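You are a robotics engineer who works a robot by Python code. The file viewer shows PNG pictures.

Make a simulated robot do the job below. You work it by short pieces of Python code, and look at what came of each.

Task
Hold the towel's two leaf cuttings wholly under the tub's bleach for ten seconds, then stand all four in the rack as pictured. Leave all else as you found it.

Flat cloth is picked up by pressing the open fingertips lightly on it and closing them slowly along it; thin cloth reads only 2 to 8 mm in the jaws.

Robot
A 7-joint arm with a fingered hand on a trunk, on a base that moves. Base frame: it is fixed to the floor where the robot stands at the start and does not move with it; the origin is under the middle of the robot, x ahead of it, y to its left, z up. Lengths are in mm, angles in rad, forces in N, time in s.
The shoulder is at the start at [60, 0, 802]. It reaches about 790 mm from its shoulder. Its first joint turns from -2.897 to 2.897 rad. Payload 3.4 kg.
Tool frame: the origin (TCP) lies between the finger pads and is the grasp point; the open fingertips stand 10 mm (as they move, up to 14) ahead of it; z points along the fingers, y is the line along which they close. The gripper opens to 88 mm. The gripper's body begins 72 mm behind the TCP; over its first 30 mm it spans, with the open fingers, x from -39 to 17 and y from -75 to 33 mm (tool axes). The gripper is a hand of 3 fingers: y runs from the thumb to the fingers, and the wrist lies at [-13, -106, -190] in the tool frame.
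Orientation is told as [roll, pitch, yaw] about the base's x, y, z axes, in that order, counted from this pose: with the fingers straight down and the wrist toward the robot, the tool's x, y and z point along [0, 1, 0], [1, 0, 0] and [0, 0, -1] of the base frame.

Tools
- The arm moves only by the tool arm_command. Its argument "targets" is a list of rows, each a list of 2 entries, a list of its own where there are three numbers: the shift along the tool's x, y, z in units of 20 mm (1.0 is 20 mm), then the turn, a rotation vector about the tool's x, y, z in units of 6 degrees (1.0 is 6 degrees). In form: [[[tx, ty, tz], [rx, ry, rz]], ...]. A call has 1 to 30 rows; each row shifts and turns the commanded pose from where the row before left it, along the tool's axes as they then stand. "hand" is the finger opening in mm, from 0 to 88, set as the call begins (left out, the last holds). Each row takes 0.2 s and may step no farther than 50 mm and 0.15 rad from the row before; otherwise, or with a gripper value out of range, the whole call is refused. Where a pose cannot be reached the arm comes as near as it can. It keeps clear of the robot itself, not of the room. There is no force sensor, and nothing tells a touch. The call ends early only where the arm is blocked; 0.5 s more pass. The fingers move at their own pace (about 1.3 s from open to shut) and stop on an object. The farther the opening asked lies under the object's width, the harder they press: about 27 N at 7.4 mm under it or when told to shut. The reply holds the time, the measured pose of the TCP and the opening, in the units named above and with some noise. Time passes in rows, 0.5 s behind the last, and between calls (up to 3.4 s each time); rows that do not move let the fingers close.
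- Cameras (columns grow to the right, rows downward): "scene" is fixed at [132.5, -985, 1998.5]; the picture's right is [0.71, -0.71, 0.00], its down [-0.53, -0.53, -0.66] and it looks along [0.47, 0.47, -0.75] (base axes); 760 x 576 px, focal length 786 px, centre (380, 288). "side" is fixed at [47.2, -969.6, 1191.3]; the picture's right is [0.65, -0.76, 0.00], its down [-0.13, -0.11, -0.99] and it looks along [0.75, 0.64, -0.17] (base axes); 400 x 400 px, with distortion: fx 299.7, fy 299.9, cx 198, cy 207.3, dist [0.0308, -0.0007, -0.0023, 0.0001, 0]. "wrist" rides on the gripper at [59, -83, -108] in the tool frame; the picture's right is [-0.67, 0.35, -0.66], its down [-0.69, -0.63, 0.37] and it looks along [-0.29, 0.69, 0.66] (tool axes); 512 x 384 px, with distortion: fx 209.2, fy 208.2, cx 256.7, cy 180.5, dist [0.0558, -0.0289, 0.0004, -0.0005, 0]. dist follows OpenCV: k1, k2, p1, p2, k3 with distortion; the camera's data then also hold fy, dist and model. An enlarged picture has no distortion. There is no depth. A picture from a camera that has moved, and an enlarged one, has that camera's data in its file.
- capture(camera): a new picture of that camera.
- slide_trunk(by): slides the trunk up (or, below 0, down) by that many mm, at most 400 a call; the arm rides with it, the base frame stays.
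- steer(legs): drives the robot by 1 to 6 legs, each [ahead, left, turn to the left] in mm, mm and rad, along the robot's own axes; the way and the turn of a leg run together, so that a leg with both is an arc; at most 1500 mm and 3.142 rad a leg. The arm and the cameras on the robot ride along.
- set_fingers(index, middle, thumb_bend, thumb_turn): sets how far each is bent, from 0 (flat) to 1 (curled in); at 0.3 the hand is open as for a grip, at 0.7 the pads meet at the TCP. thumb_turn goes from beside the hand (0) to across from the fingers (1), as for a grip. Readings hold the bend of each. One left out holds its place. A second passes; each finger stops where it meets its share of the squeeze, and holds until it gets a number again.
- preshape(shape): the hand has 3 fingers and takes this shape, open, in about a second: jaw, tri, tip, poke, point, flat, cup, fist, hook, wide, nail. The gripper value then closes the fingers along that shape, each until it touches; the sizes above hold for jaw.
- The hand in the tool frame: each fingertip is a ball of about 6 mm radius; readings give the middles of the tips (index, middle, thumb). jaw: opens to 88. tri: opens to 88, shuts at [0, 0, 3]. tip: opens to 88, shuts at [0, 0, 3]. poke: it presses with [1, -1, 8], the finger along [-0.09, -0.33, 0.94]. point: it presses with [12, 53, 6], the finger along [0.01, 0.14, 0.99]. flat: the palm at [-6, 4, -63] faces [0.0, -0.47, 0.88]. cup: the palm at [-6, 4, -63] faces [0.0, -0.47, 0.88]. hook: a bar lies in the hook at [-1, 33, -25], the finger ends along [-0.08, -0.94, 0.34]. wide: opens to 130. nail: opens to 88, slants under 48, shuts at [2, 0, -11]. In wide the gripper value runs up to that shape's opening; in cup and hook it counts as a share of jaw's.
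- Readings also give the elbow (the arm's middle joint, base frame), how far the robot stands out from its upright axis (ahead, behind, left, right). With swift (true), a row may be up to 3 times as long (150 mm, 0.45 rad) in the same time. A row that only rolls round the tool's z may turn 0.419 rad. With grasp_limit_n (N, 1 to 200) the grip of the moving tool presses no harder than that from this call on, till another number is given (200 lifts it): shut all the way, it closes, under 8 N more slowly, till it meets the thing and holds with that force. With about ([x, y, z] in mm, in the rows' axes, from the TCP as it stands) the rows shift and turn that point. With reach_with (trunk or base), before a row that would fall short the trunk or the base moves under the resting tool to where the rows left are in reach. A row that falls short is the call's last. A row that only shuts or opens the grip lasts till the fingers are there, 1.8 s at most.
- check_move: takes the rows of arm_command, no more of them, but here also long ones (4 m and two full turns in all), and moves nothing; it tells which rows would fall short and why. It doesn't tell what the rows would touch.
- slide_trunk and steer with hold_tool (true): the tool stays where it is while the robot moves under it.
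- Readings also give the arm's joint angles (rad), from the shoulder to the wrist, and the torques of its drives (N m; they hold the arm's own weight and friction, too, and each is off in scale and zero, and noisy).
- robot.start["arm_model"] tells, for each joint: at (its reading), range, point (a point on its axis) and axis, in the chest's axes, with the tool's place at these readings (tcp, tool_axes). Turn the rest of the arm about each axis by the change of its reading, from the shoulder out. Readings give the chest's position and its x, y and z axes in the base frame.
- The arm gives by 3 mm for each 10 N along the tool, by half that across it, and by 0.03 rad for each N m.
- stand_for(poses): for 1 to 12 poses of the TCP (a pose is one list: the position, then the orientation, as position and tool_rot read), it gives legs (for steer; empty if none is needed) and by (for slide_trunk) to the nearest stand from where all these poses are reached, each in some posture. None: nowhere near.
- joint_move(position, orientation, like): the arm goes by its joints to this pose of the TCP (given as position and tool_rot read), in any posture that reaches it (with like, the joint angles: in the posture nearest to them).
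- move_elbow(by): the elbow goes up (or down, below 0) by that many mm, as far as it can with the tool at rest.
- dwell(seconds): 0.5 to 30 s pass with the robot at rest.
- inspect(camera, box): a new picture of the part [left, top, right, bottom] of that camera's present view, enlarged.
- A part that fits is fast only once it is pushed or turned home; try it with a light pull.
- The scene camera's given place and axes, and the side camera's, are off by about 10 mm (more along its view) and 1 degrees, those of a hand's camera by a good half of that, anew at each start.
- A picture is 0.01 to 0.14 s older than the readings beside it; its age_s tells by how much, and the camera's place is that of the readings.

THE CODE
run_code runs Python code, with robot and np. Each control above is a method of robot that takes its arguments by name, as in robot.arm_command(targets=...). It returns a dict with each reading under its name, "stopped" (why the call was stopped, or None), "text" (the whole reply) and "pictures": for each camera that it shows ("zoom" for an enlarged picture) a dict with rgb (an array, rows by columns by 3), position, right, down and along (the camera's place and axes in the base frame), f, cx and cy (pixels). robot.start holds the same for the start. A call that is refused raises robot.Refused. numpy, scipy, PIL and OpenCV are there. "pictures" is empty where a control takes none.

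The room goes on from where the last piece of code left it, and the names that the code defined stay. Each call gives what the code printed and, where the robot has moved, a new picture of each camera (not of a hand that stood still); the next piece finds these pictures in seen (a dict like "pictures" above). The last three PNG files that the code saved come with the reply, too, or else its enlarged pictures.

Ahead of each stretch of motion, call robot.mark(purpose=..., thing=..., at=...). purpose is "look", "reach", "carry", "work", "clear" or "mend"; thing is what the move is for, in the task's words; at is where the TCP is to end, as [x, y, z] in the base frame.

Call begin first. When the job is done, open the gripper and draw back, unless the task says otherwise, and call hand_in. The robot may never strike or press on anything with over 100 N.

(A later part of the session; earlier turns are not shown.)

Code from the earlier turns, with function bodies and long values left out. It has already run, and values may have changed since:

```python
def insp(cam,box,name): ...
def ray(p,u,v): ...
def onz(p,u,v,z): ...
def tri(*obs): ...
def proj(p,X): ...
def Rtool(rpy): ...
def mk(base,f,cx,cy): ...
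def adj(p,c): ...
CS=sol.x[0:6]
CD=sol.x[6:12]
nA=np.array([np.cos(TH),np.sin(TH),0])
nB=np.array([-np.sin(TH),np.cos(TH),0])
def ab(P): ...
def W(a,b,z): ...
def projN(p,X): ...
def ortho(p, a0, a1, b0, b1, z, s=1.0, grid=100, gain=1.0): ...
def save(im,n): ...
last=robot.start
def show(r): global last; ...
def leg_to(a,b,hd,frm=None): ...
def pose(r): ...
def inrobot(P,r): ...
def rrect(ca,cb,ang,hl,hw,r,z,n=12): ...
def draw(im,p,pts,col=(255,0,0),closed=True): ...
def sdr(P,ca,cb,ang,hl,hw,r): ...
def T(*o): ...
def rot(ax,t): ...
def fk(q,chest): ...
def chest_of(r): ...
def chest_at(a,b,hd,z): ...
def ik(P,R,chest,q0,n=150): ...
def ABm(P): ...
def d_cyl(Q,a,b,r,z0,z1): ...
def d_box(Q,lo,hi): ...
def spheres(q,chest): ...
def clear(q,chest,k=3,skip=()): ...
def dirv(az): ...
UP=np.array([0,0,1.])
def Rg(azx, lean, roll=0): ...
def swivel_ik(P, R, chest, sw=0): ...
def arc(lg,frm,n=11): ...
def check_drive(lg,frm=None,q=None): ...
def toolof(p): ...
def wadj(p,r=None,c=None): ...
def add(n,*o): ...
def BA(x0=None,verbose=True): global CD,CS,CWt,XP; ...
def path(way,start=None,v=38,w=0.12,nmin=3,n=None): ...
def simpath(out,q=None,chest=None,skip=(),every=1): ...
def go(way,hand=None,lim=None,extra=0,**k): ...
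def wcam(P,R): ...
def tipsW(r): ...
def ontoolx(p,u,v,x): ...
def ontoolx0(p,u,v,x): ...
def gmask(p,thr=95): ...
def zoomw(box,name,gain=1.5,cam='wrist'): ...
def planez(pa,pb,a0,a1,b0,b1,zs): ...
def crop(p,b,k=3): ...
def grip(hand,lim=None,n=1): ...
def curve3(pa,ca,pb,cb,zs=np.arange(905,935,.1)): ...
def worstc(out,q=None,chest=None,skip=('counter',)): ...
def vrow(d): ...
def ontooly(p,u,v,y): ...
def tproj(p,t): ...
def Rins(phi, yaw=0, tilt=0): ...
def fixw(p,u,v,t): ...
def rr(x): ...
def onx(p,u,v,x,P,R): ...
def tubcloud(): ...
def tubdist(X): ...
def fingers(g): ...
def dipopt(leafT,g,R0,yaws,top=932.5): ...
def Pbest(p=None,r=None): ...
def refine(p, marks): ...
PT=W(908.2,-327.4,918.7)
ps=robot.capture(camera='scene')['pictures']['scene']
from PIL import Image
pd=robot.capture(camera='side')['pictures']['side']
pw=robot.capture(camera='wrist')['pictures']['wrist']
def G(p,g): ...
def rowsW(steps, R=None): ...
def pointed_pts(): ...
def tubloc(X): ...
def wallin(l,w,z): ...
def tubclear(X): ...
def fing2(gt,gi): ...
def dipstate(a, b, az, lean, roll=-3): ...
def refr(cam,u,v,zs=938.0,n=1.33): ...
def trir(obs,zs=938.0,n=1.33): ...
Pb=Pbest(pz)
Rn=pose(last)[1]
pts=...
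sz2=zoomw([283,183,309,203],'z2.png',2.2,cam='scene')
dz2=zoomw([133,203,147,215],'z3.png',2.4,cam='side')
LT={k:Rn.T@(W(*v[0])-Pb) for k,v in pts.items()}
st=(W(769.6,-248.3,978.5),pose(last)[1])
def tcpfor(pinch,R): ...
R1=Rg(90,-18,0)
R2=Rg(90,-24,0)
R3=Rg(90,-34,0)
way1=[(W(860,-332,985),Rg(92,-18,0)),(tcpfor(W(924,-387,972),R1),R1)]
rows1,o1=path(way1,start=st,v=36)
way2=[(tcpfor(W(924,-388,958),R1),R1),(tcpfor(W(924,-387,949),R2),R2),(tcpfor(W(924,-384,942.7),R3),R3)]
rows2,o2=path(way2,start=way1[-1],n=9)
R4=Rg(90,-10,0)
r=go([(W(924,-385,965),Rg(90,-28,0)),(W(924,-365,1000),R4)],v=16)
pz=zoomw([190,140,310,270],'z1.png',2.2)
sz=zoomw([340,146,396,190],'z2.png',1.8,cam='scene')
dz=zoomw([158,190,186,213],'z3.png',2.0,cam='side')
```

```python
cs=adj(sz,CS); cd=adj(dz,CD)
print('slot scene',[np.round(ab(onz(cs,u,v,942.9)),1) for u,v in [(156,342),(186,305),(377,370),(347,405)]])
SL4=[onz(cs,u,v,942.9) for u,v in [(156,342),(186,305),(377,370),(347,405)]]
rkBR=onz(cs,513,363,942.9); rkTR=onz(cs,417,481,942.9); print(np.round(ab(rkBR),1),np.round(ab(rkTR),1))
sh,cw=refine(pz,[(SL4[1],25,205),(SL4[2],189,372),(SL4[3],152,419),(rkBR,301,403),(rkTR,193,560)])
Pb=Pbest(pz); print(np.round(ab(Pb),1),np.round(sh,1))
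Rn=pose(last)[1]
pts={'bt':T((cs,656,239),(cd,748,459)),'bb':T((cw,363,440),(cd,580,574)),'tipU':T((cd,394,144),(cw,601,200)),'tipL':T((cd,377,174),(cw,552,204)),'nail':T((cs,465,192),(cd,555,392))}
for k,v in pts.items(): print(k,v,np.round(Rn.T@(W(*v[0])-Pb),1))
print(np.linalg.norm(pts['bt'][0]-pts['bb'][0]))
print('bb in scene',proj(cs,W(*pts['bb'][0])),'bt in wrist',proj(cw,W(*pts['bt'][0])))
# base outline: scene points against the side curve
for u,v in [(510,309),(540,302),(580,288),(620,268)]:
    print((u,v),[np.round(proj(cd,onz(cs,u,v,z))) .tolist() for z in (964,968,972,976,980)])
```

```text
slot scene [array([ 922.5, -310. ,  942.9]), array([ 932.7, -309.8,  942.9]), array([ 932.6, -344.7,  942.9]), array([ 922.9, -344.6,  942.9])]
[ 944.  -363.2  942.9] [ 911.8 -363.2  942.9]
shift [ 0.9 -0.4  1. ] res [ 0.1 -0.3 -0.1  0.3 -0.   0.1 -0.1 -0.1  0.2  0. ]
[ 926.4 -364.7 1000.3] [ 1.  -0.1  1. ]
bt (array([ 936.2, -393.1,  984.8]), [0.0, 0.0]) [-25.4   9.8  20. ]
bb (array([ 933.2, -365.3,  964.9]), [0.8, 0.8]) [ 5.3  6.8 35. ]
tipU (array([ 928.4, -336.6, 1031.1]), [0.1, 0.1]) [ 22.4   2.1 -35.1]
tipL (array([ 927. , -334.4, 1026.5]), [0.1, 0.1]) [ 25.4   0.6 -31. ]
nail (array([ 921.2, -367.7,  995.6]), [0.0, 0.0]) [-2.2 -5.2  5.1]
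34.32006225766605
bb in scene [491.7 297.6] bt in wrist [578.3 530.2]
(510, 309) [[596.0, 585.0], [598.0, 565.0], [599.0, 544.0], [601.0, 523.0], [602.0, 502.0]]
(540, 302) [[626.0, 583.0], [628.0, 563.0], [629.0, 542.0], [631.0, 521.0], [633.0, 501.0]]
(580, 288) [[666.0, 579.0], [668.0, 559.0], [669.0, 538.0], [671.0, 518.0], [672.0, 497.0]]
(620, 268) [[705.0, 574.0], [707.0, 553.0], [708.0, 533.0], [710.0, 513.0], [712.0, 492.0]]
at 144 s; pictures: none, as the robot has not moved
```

```python
cA=adj(sz2,CS); cB=adj(dz2,CD)
def ray(c,u,v):
    o=np.array(c['position'],float); X=onz(c,u,v,900.0); d=X-o; return o,d/np.linalg.norm(d)
def curvetri(c1,p1,c2,poly2,n=60):
    # for each pixel in c1 find the best matching point on the polyline in c2
    P=np.array(poly2,float); t=np.linspace(0,len(P)-1,n*len(P)); Q=np.c_[np.interp(t,range(len(P)),P[:,0]),np.interp(t,range(len(P)),P[:,1])]
    R2=[ray(c2,*q) for q in Q]; out=[]
    for u,v in p1:
        o1,d1=ray(c1,u,v); best=None
        for o2,d2 in R2:
            nn=np.cross(d1,d2); e=abs((o2-o1)@nn)/np.linalg.norm(nn)
            if best is None or e<best[0]:
                s=np.cross(o2-o1,d2)@nn/(nn@nn); best=(e,o1+d1*s)
        out.append(best)
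    return out
from PIL import ImageDraw
Image.fromarray(G(sz2,2.6)[160:430,300:520]).resize((880,1080),Image.LANCZOS).save('a1.png')
Image.fromarray(G(dz2,2.6)[220:530,300:520]).resize((880,1240),Image.LANCZOS).save('a2.png')
print(proj(cw,W(929.8,-366.9,965.9)))
```

```text
[368.9 463.5]
at 144 s; pictures: a1.png, a2.png
```

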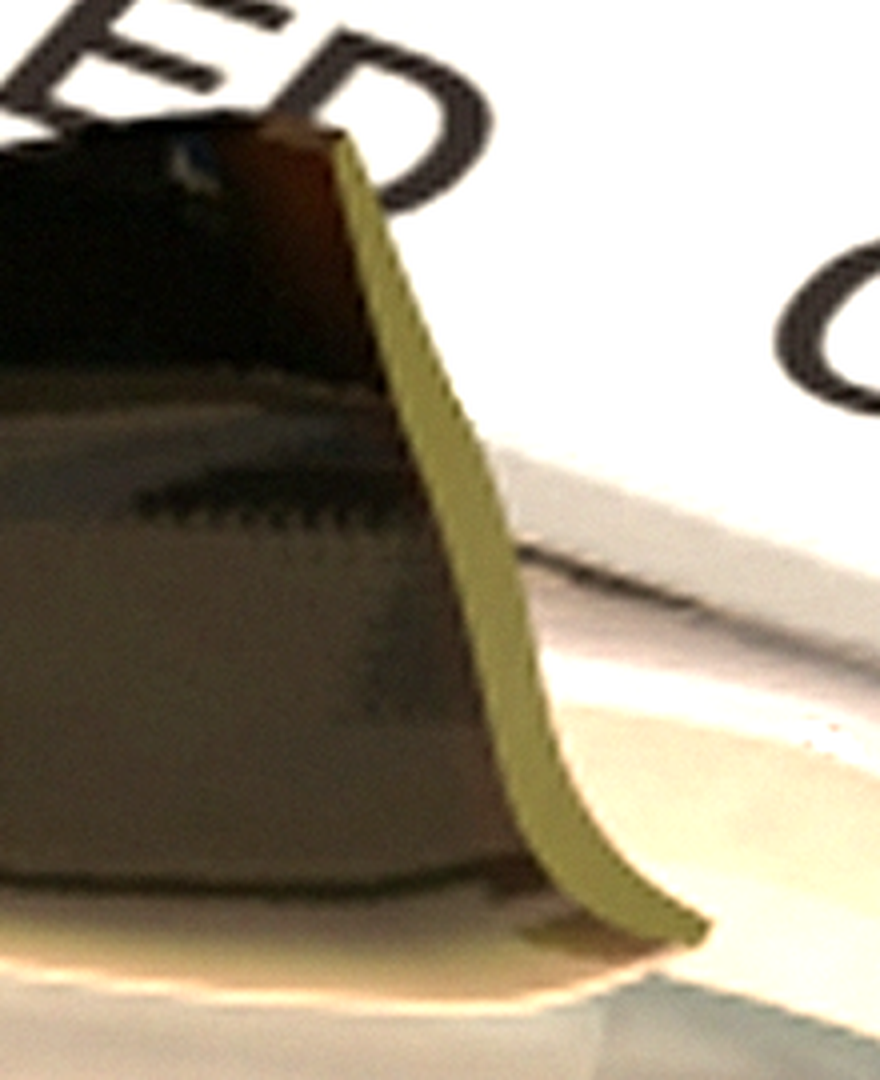

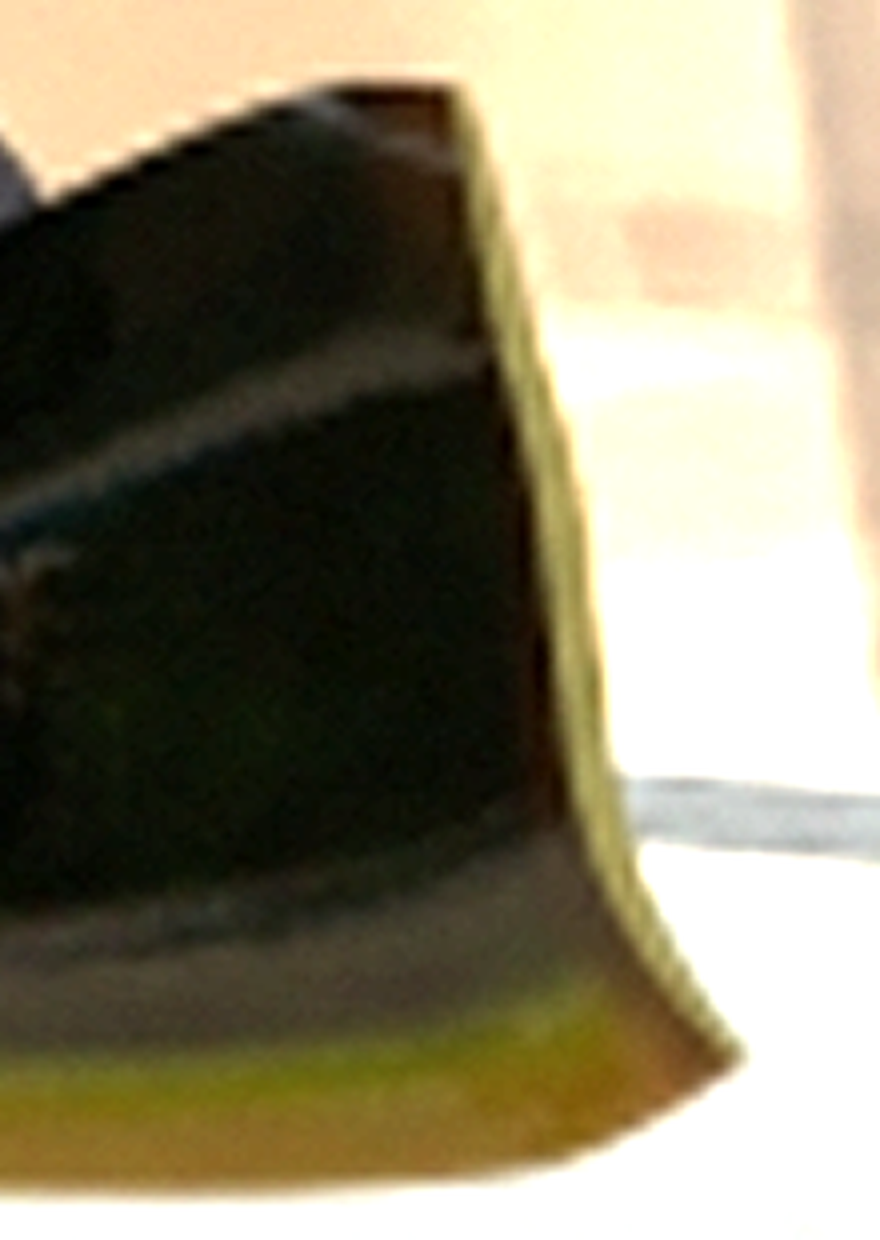

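```python
so=[(330,150),(360,290),(400,420),(445,560),(480,710),(510,820),(560,895),(630,935),(700,945)]
so=[(300+u/4,160+v/4) for u,v in so]
do=np.array([(450,95),(470,250),(500,380),(535,560),(555,720),(575,840),(620,940),(690,1025),(735,1065)])/4+[300,220]
bt0=W(*T((cA,300+340/4,160+133/4),(cB,300+458/4,220+88/4))[0]); bb0=W(*T((cA,300+706/4,160+935/4),(cB,300+742/4,220+1056/4))[0])
tU0=W(766.2,-208.3,960.9); tL0=W(766.8,-212.2,957.6)
eW=(bt0-bb0)/np.linalg.norm(bt0-bb0); e0=(tU0+tL0)/2-(bt0+bb0)/2; e0-=eW*(e0@eW); e0/=np.linalg.norm(e0); eN=np.cross(e0,eW)
if eN@nA<0: eN=-eN
print(np.round(ab(bt0),1),np.round(ab(bb0),1),np.linalg.norm(bt0-bb0))
def distpoly(p,P):
    best=1e9
    for i in range(len(P)-1):
        d=P[i+1]-P[i]; t=np.clip((p-P[i])@d/(d@d),0,1); best=min(best,np.linalg.norm(P[i]+t*d-p))
    return best
for ang in (-20,-12,-6,0,6,12,20):
    nrm=e0*np.cos(np.radians(ang))+eN*np.sin(np.radians(ang)); C=[]
    for u,v in so:
        o,d=ray(cA,u,v); C.append(o+d*((bt0-o)@nrm)/(d@nrm))
    C=np.array(C); err=np.mean([distpoly(proj(cB,x),do) for x in C])
    print(ang,round(err,2),np.round((C-bb0)@eN,1),np.round((C-bb0)@eW,0))
```

```text
Traceback (most recent call last):
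  File "code5", line 13, in onz
    o,d=ray(p,u,v); return o+d*(z-o[2])/d[2]
        ~~~^^^^^^^
  File "code136", line 4, in ray
    o=np.array(c['position'],float); X=onz(c,u,v,900.0); d=X-o; return o,d/np.linalg.norm(d)
                                       ~~~^^^^^^^^^^^^^
  File "code5", line 13, in onz
    o,d=ray(p,u,v); return o+d*(z-o[2])/d[2]
        ~~~^^^^^^^
  File "code136", line 4, in ray
    o=np.array(c['position'],float); X=onz(c,u,v,900.0); d=X-o; return o,d/np.linalg.norm(d)
                                       ~~~^^^^^^^^^^^^^
RecursionError: maximum recursion depth exceeded
at 144 s; pictures: none, as the robot has not moved
```

```python
import cv2
print([k for k in cA.keys()],[k for k in wadj(seen['wrist']).keys()] if 'wrist' in seen else None)
def ray(p,u,v):
    x=(u-p['cx'])/p['f']; y=(v-p['cy'])/p.get('fy',p['f'])
    dist=p.get('dist')
    if dist is not None and np.any(np.array(dist,float)):
        x,y=cv2.undistortPoints(np.array([[[x,y]]],float),np.eye(3),np.array(dist,float))[0,0]
    d=np.array(p['along'],float)+x*np.array(p['right'],float)+y*np.array(p['down'],float)
    return np.array(p['position'],float),d/np.linalg.norm(d)
for c in (cA,cB,cw,wadj(pw),adj(ps,CS),adj(pd,CD)):
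    o,d=ray(c,100,300); print(np.round(proj(c,o+d*500),2))
print(T((cs,656,239),(cd,748,459)))
```

```text
['position', 'right', 'down', 'along', 'f', 'cx', 'cy', 'age_s', 'rgb'] ['position', 'right', 'down', 'along', 'f', 'cx', 'cy', 'fy', 'dist', 'model', 'age_s', 'rgb']
[100.7 299.6]
[100.4 300.2]
[100.  300.1]
[100. 300.]
[100. 300.]
[100. 300.]
(array([ 936.2, -393.1,  984.8]), [0.0, 0.0])
at 144 s; pictures: none, as the robot has not moved
```

```python
bt0=W(*T((cA,300+340/4,160+133/4),(cB,300+458/4,220+88/4))[0]); bb0=W(*T((cA,300+706/4,160+935/4),(cB,300+742/4,220+1056/4))[0])
tU0=W(766.2,-208.3,960.9); tL0=W(766.8,-212.2,957.6)
eW=(bt0-bb0)/np.linalg.norm(bt0-bb0); e0=(tU0+tL0)/2-(bt0+bb0)/2; e0-=eW*(e0@eW); e0/=np.linalg.norm(e0); eN=np.cross(e0,eW)
if eN@nA<0: eN=-eN
print(np.round(ab(bt0),1),np.round(ab(bb0),1),np.linalg.norm(bt0-bb0))
def distpoly(p,P):
    best=1e9
    for i in range(len(P)-1):
        d=P[i+1]-P[i]; t=np.clip((p-P[i])@d/(d@d),0,1); best=min(best,np.linalg.norm(P[i]+t*d-p))
    return best
BC={}
for ang in (-20,-12,-6,0,6,12,20):
    nrm=e0*np.cos(np.radians(ang))+eN*np.sin(np.radians(ang)); C=[]
    for u,v in so:
        o,d=ray(cA,u,v); C.append(o+d*((bt0-o)@nrm)/(d@nrm))
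    C=np.array(C); BC[ang]=C; err=np.mean([distpoly(proj(cB,x),do) for x in C])
    print(ang,round(err,2),np.round((C-bb0)@eN,1),np.round((C-bb0)@eW,0))
```

```text
[ 779.3 -271.   996.8] [ 782.4 -279.   965.1] 32.84902894853996
-20 9.99 [ -1.8  -5.3  -7.3  -9.2 -12.7 -14.8 -13.2  -7.9  -1.1] [34. 31. 28. 24. 21. 18. 13.  7.  1.]
-12 5.39 [ -1.2  -3.6  -5.   -6.3  -8.7 -10.1  -9.   -5.4  -0.7] [33. 30. 26. 21. 17. 14. 10.  5.  0.]
-6 3.35 [-1.  -3.  -4.1 -5.2 -7.1 -8.3 -7.4 -4.4 -0.6] [33. 29. 25. 20. 16. 12.  8.  4.  0.]
0 1.9 [-0.8 -2.5 -3.5 -4.4 -6.  -7.  -6.3 -3.7 -0.5] [33. 29. 24. 19. 15. 11.  7.  3.  0.]
6 0.93 [-0.7 -2.2 -3.  -3.8 -5.2 -6.1 -5.4 -3.2 -0.4] [33. 28. 24. 19. 14. 10.  7.  3. -0.]
12 0.49 [-0.6 -1.9 -2.6 -3.4 -4.6 -5.4 -4.8 -2.9 -0.4] [33. 28. 24. 19. 14. 10.  6.  3. -0.]
20 0.96 [-0.6 -1.6 -2.3 -2.9 -4.  -4.6 -4.1 -2.4 -0.3] [33. 28. 23. 18. 13.  9.  5.  2. -0.]
at 144 s; pictures: none, as the robot has not moved
```

```python
def onplane(c,u,v,X0,nrm):
    o,d=ray(c,u,v); return o+d*((X0-o)@nrm)/(d@nrm)
Lf=np.c_[e0,eW,eN]
lo=[(484,484),(455,505),(420,514),(350,518),(280,516),(200,510),(130,499),(70,500),(20,508)]
up=[(414,242),(380,241),(340,257),(290,283),(240,308),(140,360),(60,430)]
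loL=np.array([(onplane(cB,u,v,bb0,eN)-bb0)@Lf for u,v in lo]); upL=np.array([(onplane(cB,u,v,bb0,eN)-bb0)@Lf for u,v in up])
print(np.round(loL[:,:2],1).tolist()); print(np.round(upL[:,:2],1).tolist())
baseL=(BC[6]-bb0)@Lf; keyL=(np.array([bt0,bb0,tU0,tL0])-bb0)@Lf
from scipy.optimize import least_squares
from scipy.spatial.transform import Rotation as Rot
obs=[(0,cs,656,239),(0,cd,748,459),(1,cd,580,574),(2,cd,394,144),(2,cw,601,200),(3,cd,377,174),(3,cw,552,204)]
def kabsch(A,B):
    ca,cb=A.mean(0),B.mean(0); U,S,Vt=np.linalg.svd((B-cb).T@(A-ca)); D=np.diag([1,1,np.sign(np.linalg.det(U@Vt))]); R=U@D@Vt; return R,cb-R@ca
print('handed',np.linalg.det(Lf))
hs=np.sign(np.linalg.det(Lf)); Mh=np.diag([1,1,hs])
keyM,baseM,loM,upM=[x@Mh for x in (keyL,baseL,loL,upL)]
Rl,tl=kabsch(keyM,np.array([W(936.2,-393.1,984.8),W(929.8,-366.9,965.9),W(928.4,-336.6,1031.1),W(927,-334.4,1026.5)]))
wsil=np.array([(366,445),(385,480),(415,508),(470,527),(520,538),(560,539),(590,530)],float)
ssil=np.array([(487,302),(500,309),(540,303),(580,290),(620,270),(650,248)],float)
def resid(x):
    R=Rot.from_rotvec(x[:3]).as_matrix()@Rl; t=tl+x[3:]; out=[]
    for i,c,u,v in obs:
        X=R@keyM[i]+t; o,d=ray(c,u,v); out+=list(np.cross(X-o,d))
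    for i in (3,4,5,6):
        X=R@baseM[i]+t
        out.append(distpoly(proj(cw,X),wsil)*np.linalg.norm(X-cw['position'])/cw['f'])
        out.append(distpoly(proj(cs,X),ssil)*np.linalg.norm(X-cs['position'])/cs['f'])
    return out
sol=least_squares(resid,np.zeros(6)); Rl2=Rot.from_rotvec(sol.x[:3]).as_matrix()@Rl; tl2=tl+sol.x[3:]
print(np.round(sol.fun,1)); print(np.round(ABm(keyM@Rl2.T+tl2),1))
for c,p,nm,g in ((cw,pz,'a1.png',2.2),(cs,sz,'a2.png',1.8),(cd,dz,'a3.png',2.0)):
    im=G(p,g)
    for C in (baseM,loM,upM): draw(im,c,C@Rl2.T+tl2,(255,0,0),False)
    Image.fromarray(im).save(nm)
```

```text
[[0.2, 0.0], [4.9, -1.8], [9.9, -1.9], [19.3, -0.3], [28.6, 2.1], [39.0, 5.2], [48.0, 8.8], [56.1, 10.5], [63.1, 11.0]]
[[0.1, 32.9], [4.5, 34.0], [10.4, 33.2], [18.1, 31.4], [25.7, 29.8], [41.1, 26.2], [54.6, 19.7]]
handed 0.9999999999999997
[ 0.3 -0.5 -0.2 -0.2  0.2 -0.2  0.3 -0.1  0.7  0.  -0.1 -0.3  0.  -0.1
  0.1  0.3 -0.2  0.7  0.2  0.2  0.2  0.8  1.3  0.   0.6  0.5  0.1  0.5
  0.5]
[[ 934.8 -393.5  985.3]
 [ 931.8 -367.5  965.5]
 [ 928.1 -336.5 1031.1]
 [ 927.5 -335.  1026.2]]
at 144 s; pictures: a1.png, a2.png, a3.png
```

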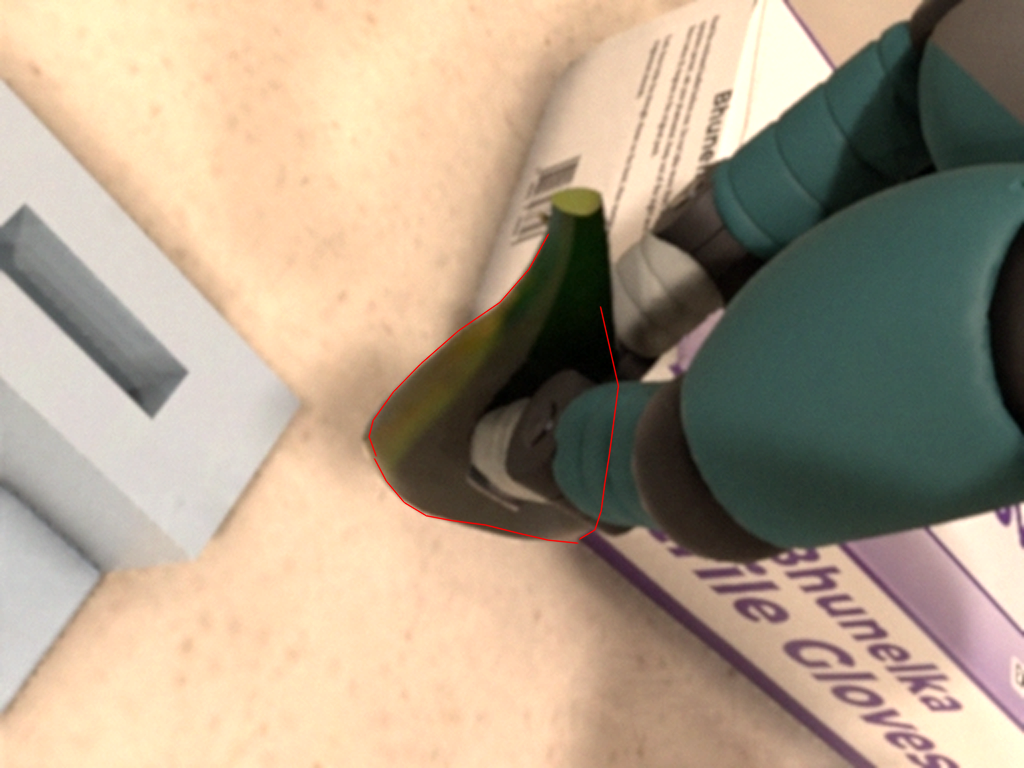

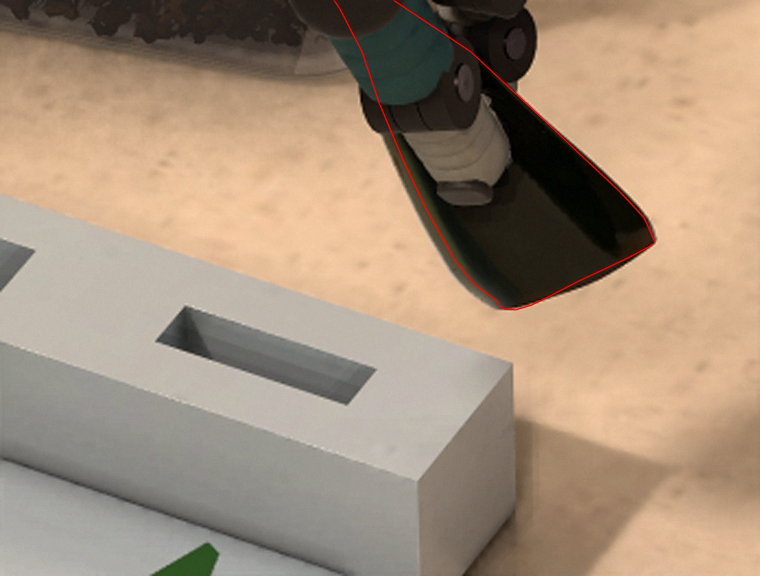

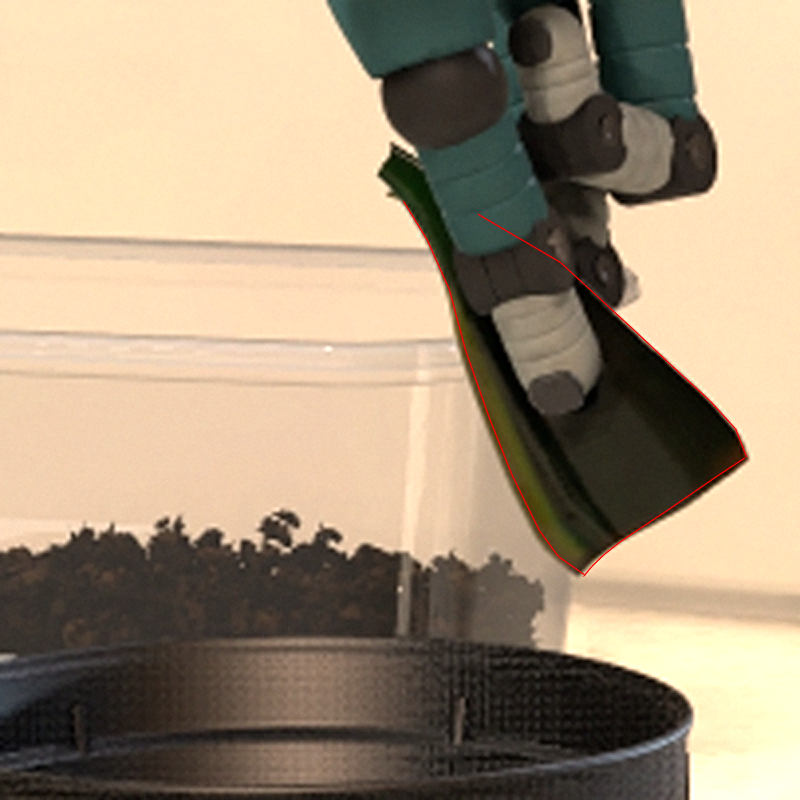

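```python
Rlt=Rn.T@Rl2; tlt=Rn.T@(tl2-Pb)      # leaf frame in the tool frame
print('pinch in leaf frame',np.round(Rlt.T@(np.array([1,1,2.5])-tlt),1))
def leafpose(bbW,tilt=0,yaw=0,fwd=0):
    # tilt>0: left corner (bb) lower; yaw>0: right corner toward the robot; fwd>0: tip away from the robot
    Rw=np.c_[UP,-nB,nA]
    Rw=rot(UP,np.radians(-yaw))@rot(nA,np.radians(-tilt))@rot(nB,np.radians(fwd))@Rw
    R=Rw@Rlt.T; P=bbW-R@tlt
    return P,R,Rw
P1,Rr1,Rw=leafpose(W(931.0,-311.3,947.5),7,2)
print(np.round(ABm(keyM@Rw.T+W(931.0,-311.3,947.5)),1))
print(np.round(ab(P1),1),np.round(np.c_[nA,nB,UP].T@Rr1,2))
way=[(P1+UP*14-nB*8,Rr1),(P1,Rr1)]
rows,out=path(way,start=(Pb,Rn),v=14,w=0.11)
print(len(rows),worstc(out,skip=('rack',)))
for P,R in out: print(np.round(ab(P)),np.round(ABm((baseM@Rlt.T+tlt)@R.T+P)[:,2].min(),1))
P2,Rr2,_=leafpose(W(931,-310.8,925),0,2); print(np.round(ab(P2),1)); F=fingers(0); print((ABm(P2+F[:,:3]@Rr2.T)[:,2]-F[:,3]).min())
```

```text
pinch in leaf frame [28.  16.3 -3.8]
[[ 929.9 -343.9  951.5]
 [ 931.  -311.3  947.5]
 [ 931.  -317.2 1019.9]
 [ 930.7 -313.4 1016.5]]
[ 925.6 -325.6  979.3] [[ 0.1  1.  -0. ]
 [ 0.9 -0.1  0.3]
 [ 0.3 -0.1 -0.9]]
8 ((24, 'soil', 23), np.float64(0.0), array([ 0.8,  0.7,  0.6,  1.3,  0. ,  0.6, -0.1]))
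[ 926. -362. 1000.] 965.4
[ 926. -358. 1000.] 965.1
[ 926. -352.  999.] 964.5
[ 926. -345.  998.] 963.7
[ 926. -339.  996.] 962.7
[ 926. -332.  992.] 960.7
[ 926. -328.  984.] 952.0
[ 926. -326.  979.] 947.5
[ 925.5 -328.8  954.8]
945.4316101504468
at 144 s; pictures: none, as the robot has not moved
```

```python
r=go(way,start=(Pb,Rn),v=14,w=0.11)
pz=zoomw([185,150,295,260],'z1.png',2.2)
sz=zoomw([330,150,390,200],'z2.png',1.8,cam='scene')
dz=zoomw([150,192,180,216],'z3.png',2.0,cam='side')
```

```text
{'t': 146.2, 'stopped': None, 'position': [978.8, -26.8, 978.7], 'tool_rot': [0.353, 0.063, 0.176], 'finger_gap': 0.4, 'joint angles': [0.757, 0.735, 0.604, 1.34, 0.042, 0.628, -0.148], 'robot x, y, heading': [361.7, -117.4, 0.318], 'stands out': [652.0, 280.0, 269.0, 273.0], 'trunk travel left (down, up)': [-544.0, 46.0]} ab [ 924.3 -323.1  978.7] elbow [ 520.9 -341.6 1245.2]
miss [-1.3  2.4 -0.6] [0.  0.1 0.1] tips [[0.9, 5.4, 3.7], [-7.2, -1.7, -45.0], [1.2, -1.2, 0.9]] [0.7, 0.98, 0.7, 1.0]
at 146 s; pictures: scene, wrist, side, z1.png, z2.png, z3.png
```

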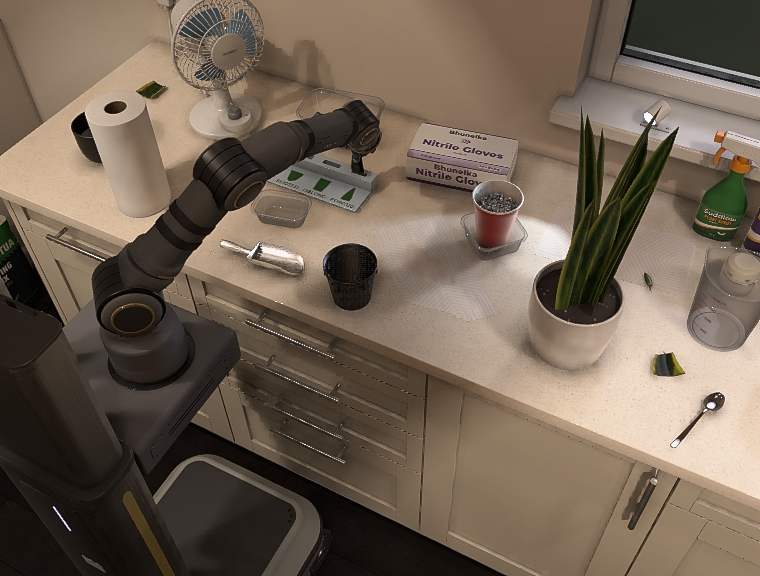

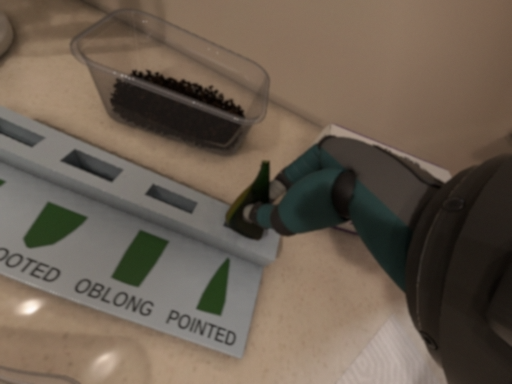

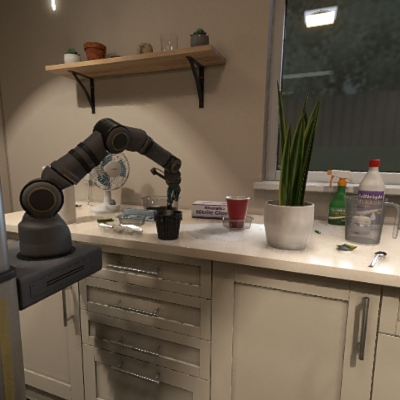

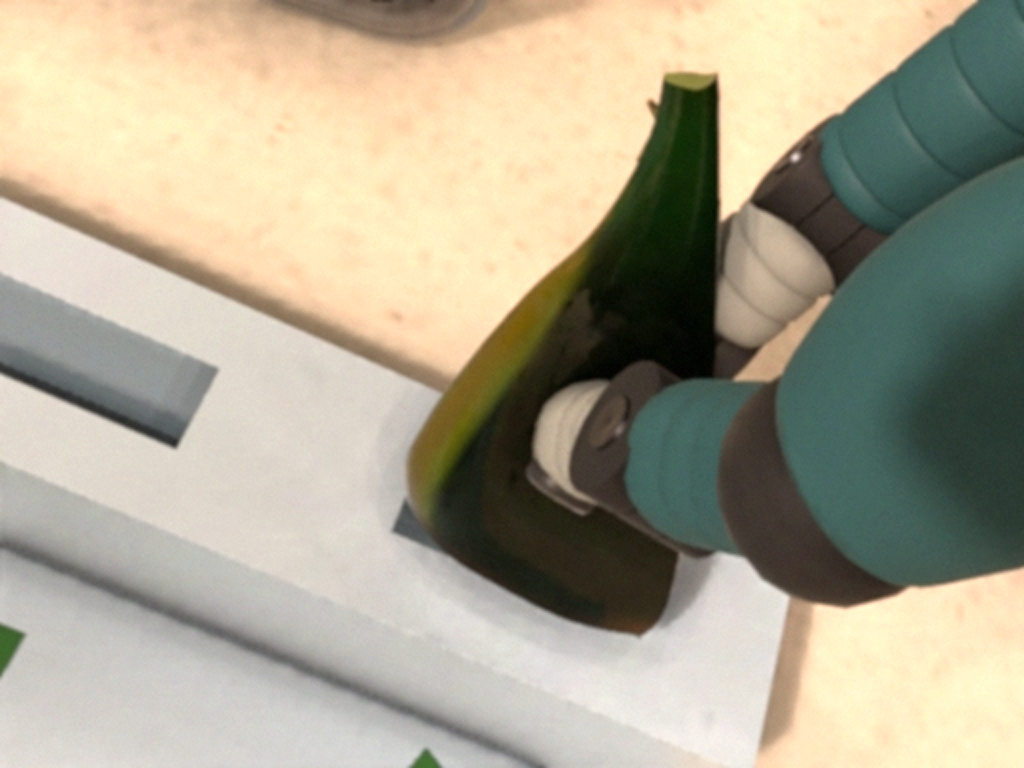

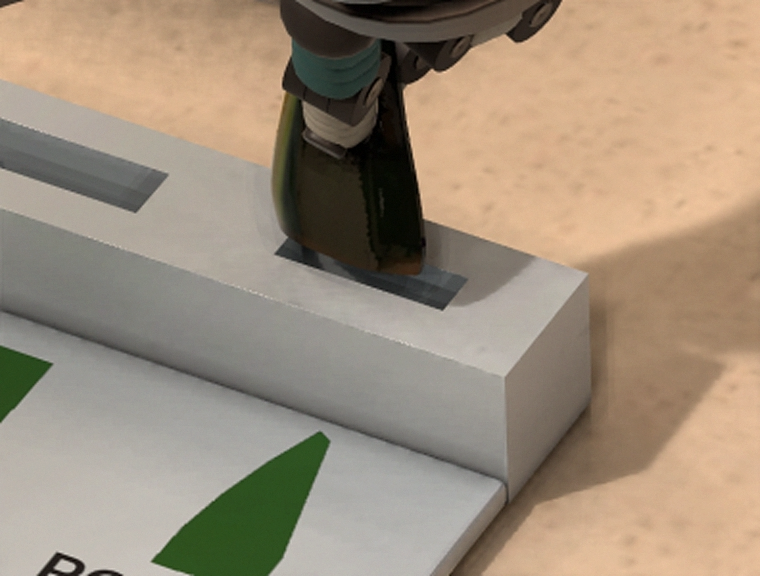

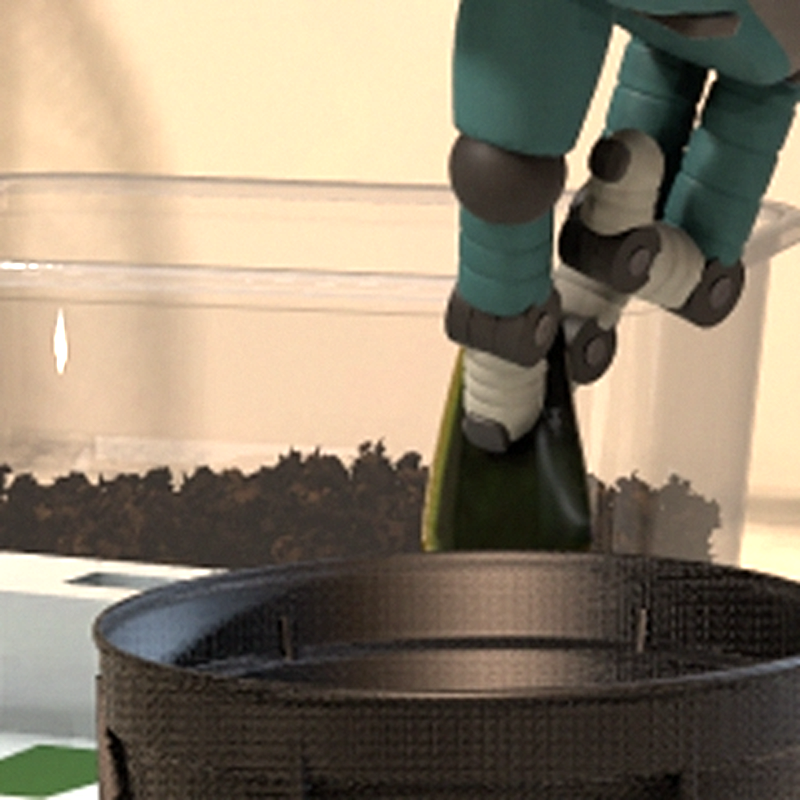

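```python
za=zoomw([140,175,205,222],'z1.png',2.0)
zb=zoomw([55,140,130,192],'z2.png',2.0)
zc=zoomw([345,157,373,178],'z3.png',2.0,cam='scene')
```

```text
at 146 s; pictures: z1.png, z2.png, z3.png
```

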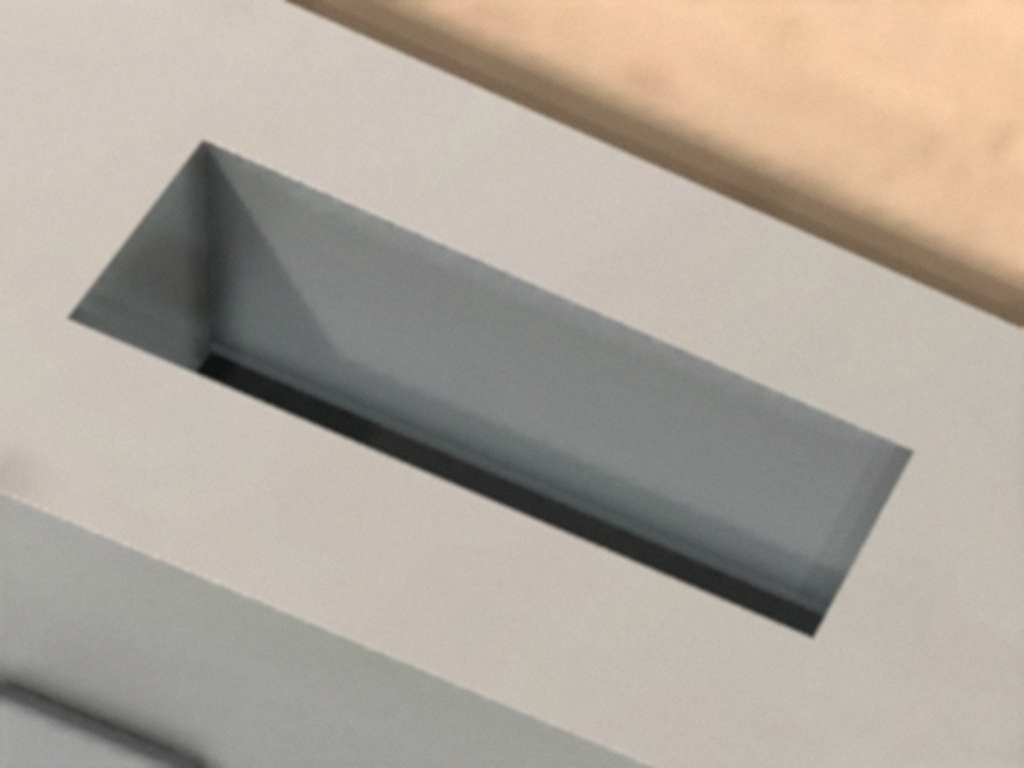

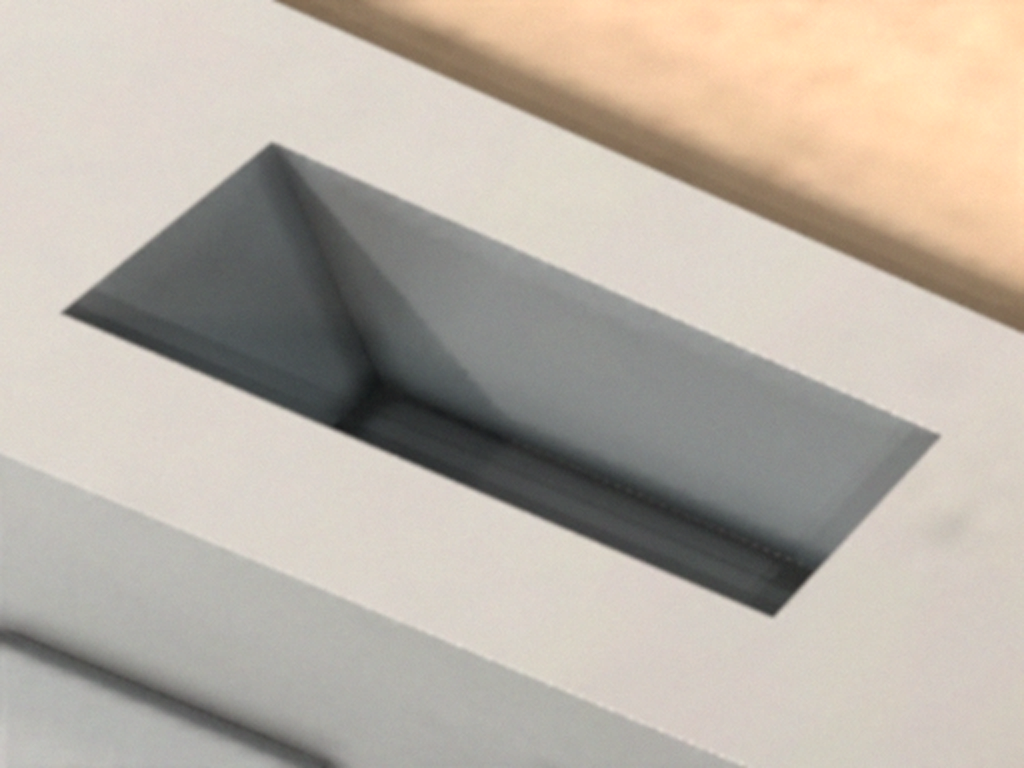

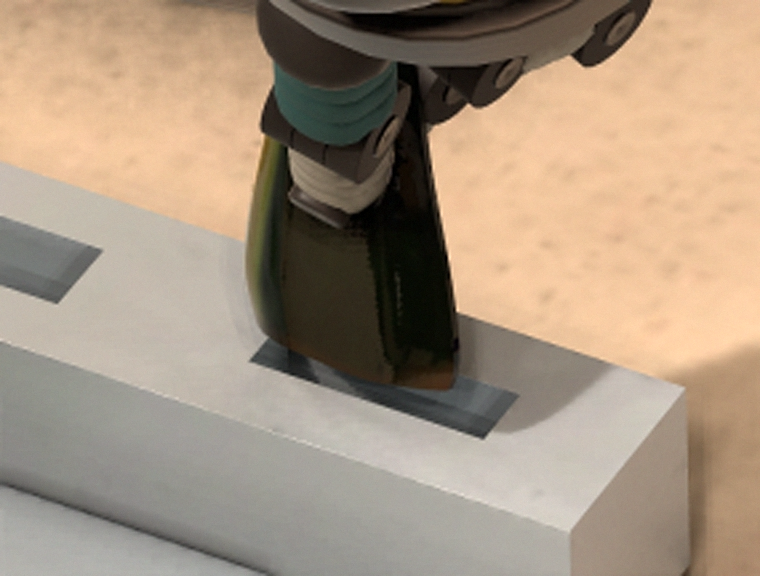

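```python
cs=adj(zc,CS); cd=adj(dz,CD); csw=adj(sz,CS)
s3c=onz(csw,169,174,942.9); s3d=onz(csw,136,212,942.9); print(np.round(ab(s3c),1),np.round(ab(s3d),1))
print('s4 now',[np.round(ab(onz(cs,u,v,942.9)),1) for u,v in [(248,361),(520,394),(485,438)]])
sh,cw=refine(pz,[(s3c,218,368),(s3d,177,447),(SL4[0],392,531),(PT,427,748)])
Pb=Pbest(pz); Rn=pose(last)[1]; print(np.round(ab(Pb),1),np.round(sh,1))
ca=wadj(za); cb=wadj(zb)
for c,u,v,a_ in ((ca,210,352,933.2),(cb,380,378,934.3)):
    c=dict(c); c['position']=cw['position']; print('floor',np.round(ab(onplane(c,u,v,W(a_,0,0),nA)),1))
def fitleaf(R0,t0,pts,curves,key):
    def res(x):
        R=Rot.from_rotvec(x[:3]).as_matrix()@R0; t=t0+x[3:]; out=[]
        for i,c,u,v in pts:
            X=R@key[i]+t; o,d=ray(c,u,v); out+=list(np.cross(X-o,d))
        for C,c,pix,wt in curves:
            Xs=C@R.T+t; Q=np.array([proj(c,X) for X in Xs]); sc=np.linalg.norm(Xs.mean(0)-c['position'])/c['f']
            for p in pix: out.append(wt*sc*distpoly(np.array(p,float),Q))
        return out
    s=least_squares(res,np.zeros(6),diff_step=None,x_scale=[.02]*3+[1]*3)
    return Rot.from_rotvec(s.x[:3]).as_matrix()@R0,t0+s.x[3:],s.fun
Rl3,tl3,e=fitleaf(Rn@Rlt,Pb+Rn@tlt,[(0,cs,455,387),(0,cw,640,636),(2,cw,718,74),(3,cw,664,75)],
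  [(baseM,cw,[(430,535),(470,570),(520,597),(570,620)],1),(baseM,cs,[(290,352),(330,368),(370,382),(410,389)],1),
   (loM,cw,[(420,430),(470,365),(530,295)],.7),(upM,cs,[(458,345),(450,280),(437,190)],.7),(upM,cd,[(591,530),(587,480),(575,410)],.7),(loM,cd,[(422,520),(430,470),(450,390)],.5)],keyM)
print(np.round(e,1)); print(np.round(ABm(keyM@Rl3.T+tl3),1)); print(np.round(ABm(baseM@Rl3.T+tl3),1))
print(np.round(np.c_[nA,nB,UP].T@Rl3,2))
for c,p,nm,g in ((cw,pz,'a1.png',2.2),(cs,zc,'a2.png',1.8),(cd,dz,'a3.png',2.0)):
    im=G(p,g)
    for C in (baseM,loM,upM): draw(im,c,C@Rl3.T+tl3,(255,0,0),False)
    draw(im,c,np.array(SL4),(0,0,255))
    Image.fromarray(im).save(nm)
```

```text
[ 933.7 -281.4  942.9] [ 921.5 -281.4  942.9]
s4 now [array([ 922.6, -309.6,  942.9]), array([ 932.9, -344.5,  942.9]), array([ 923.1, -344.6,  942.9])]
shift [ 1.5 -0.7  0.5] res [ 0.   0.  -0.2  0.  -0.1  0.2  0.4 -0.4]
[ 924.2 -324.4  978.9] [ 1.6 -0.3  0.5]
floor [ 933.2 -240.8  919.6]
floor [ 934.3 -175.3  919.8]
[ 0.1 -0.8 -0.6  0.2  0.2  0.1 -0.1 -0.2 -0.2  0.5 -0.4  0.4  0.9  0.8
  0.3  0.7  0.3  0.5  1.   0.6  0.2  0.2  0.2  0.1  0.   0.1  0.   0.2
  0.1  0.6  0.7  0.8]
[[ 918.7 -342.   953. ]
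 [ 924.8 -310.4  946.9]
 [ 946.2 -316.4 1016. ]
 [ 945.6 -312.6 1012.6]]
[[ 918.  -341.8  953.3]
 [ 917.6 -337.2  953. ]
 [ 917.7 -332.6  952.5]
 [ 917.9 -327.6  951.9]
 [ 917.5 -322.6  951.6]
 [ 917.5 -318.8  951.2]
 [ 918.8 -315.4  950.3]
 [ 921.4 -312.4  948.7]
 [ 924.5 -310.2  947. ]]
[[ 0.3 -0.2  0.9]
 [ 0.1 -1.  -0.2]
 [ 0.9  0.2 -0.3]]
at 146 s; pictures: a1.png, a2.png, a3.png
```

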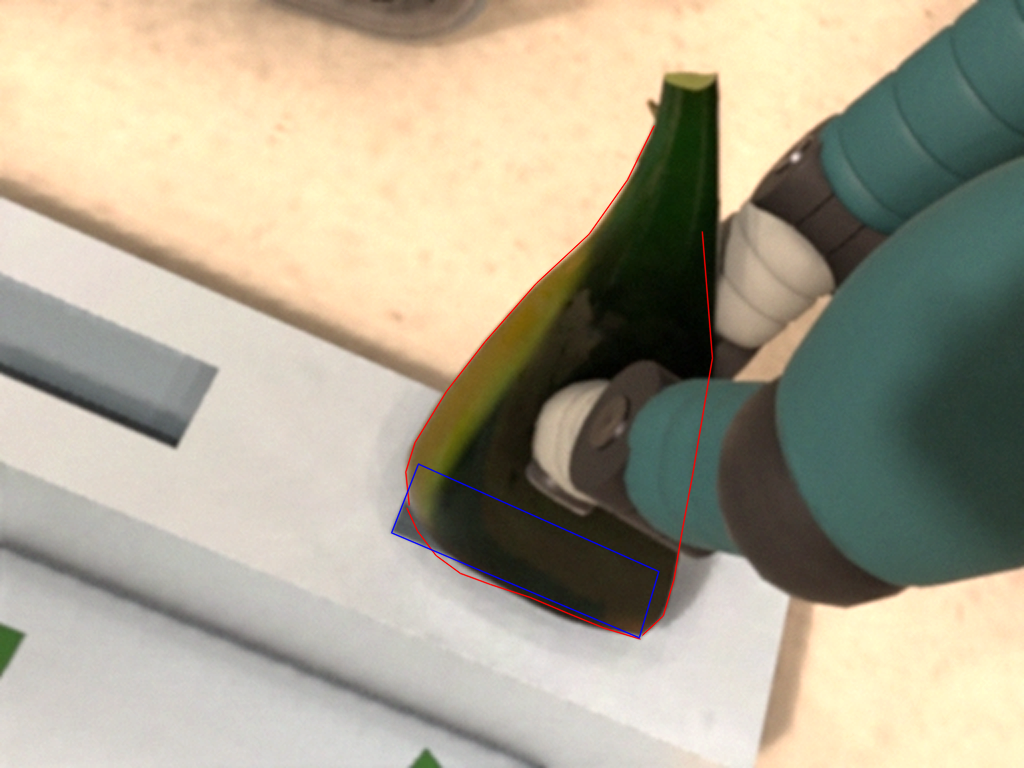

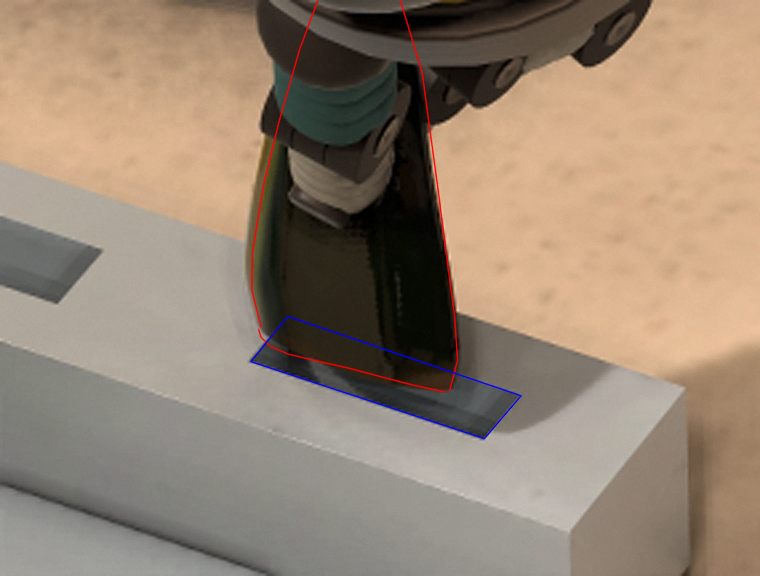

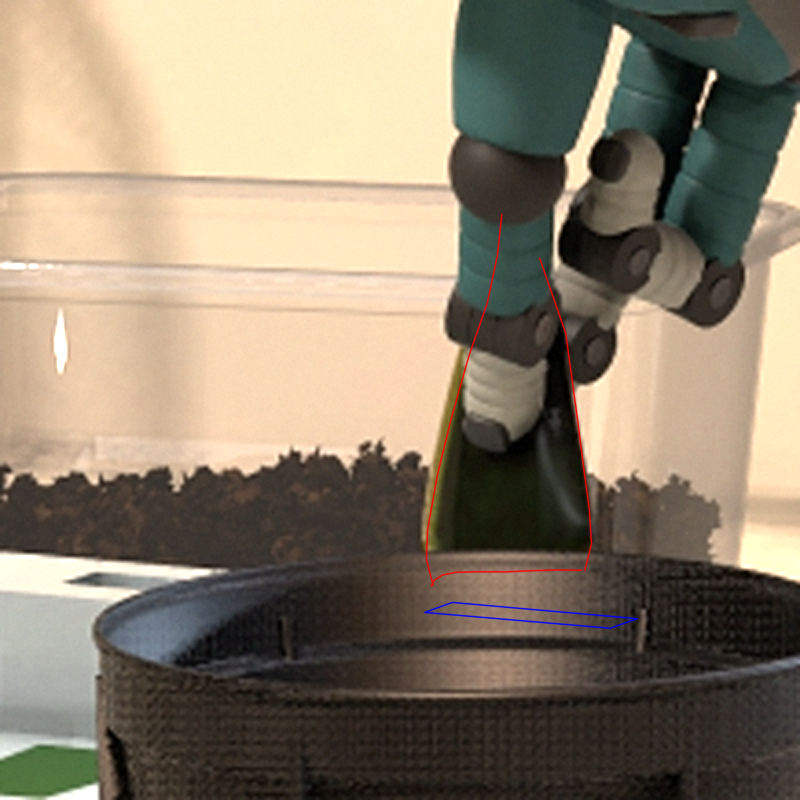

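```python
Rlt=Rn.T@Rl3; tlt=Rn.T@(tl3-Pb)
print('pinch in leaf frame',np.round(Rlt.T@(np.array([1,2,2.3])-tlt),1))
P1,Rr1,Rw=leafpose(W(930.8,-311.3,945.6),5,2,3)
print(np.round(ab(P1),1),np.round(np.c_[nA,nB,UP].T@Rr1,2))
rows,out=path([(P1,Rr1)],start=(Pb,Rn),v=10,w=0.09)
print(len(rows),worstc(out,skip=('rack',)))
for P,R in out: print(np.round(ab(P)),np.round(ABm((baseM@Rlt.T+tlt)@R.T+P)[:,2].min(),1))
r=robot.arm_command(targets=rows); show(r); print(r['fingertips'])
pz=zoomw([185,150,295,260],'z1.png',2.2)
zc=zoomw([343,155,375,179],'z2.png',2.0,cam='scene')
dz=zoomw([150,192,180,216],'z3.png',2.0,cam='side')
```

```text
pinch in leaf frame [27.2 17.4 -4.8]
[ 924.8 -328.1  975.7] [[-0.1  1.   0.2]
 [ 0.9  0.1  0.4]
 [ 0.4  0.2 -0.9]]
5 ((24, 'soil', 23), np.float64(0.0), array([ 1.1,  0.9,  1. ,  1.5,  0.2,  0.5, -0.6]))
[ 924. -325.  979.] 946.8
[ 924. -326.  978.] 946.3
[ 925. -327.  977.] 946.0
[ 925. -328.  976.] 945.7
[ 925. -328.  976.] 945.7
{'t': 147.8, 'stopped': None, 'position': [980.9, -32.7, 975.0], 'tool_rot': [0.428, -0.204, 0.362], 'finger_gap': 0.0, 'joint angles': [1.093, 0.932, 0.981, 1.445, 0.113, 0.48, -0.618], 'robot x, y, heading': [361.7, -117.4, 0.318], 'stands out': [646.0, 280.0, 269.0, 273.0], 'trunk travel left (down, up)': [-544.0, 46.0]} ab [ 924.5 -329.4  975. ] elbow [ 494.4 -404.9 1212.1]
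[[2.4, 4.5, 3.8], [-7.2, -1.7, -45.0], [0.6, -2.1, 2.3]]
at 148 s; pictures: scene, wrist, side, z1.png, z2.png, z3.png
```

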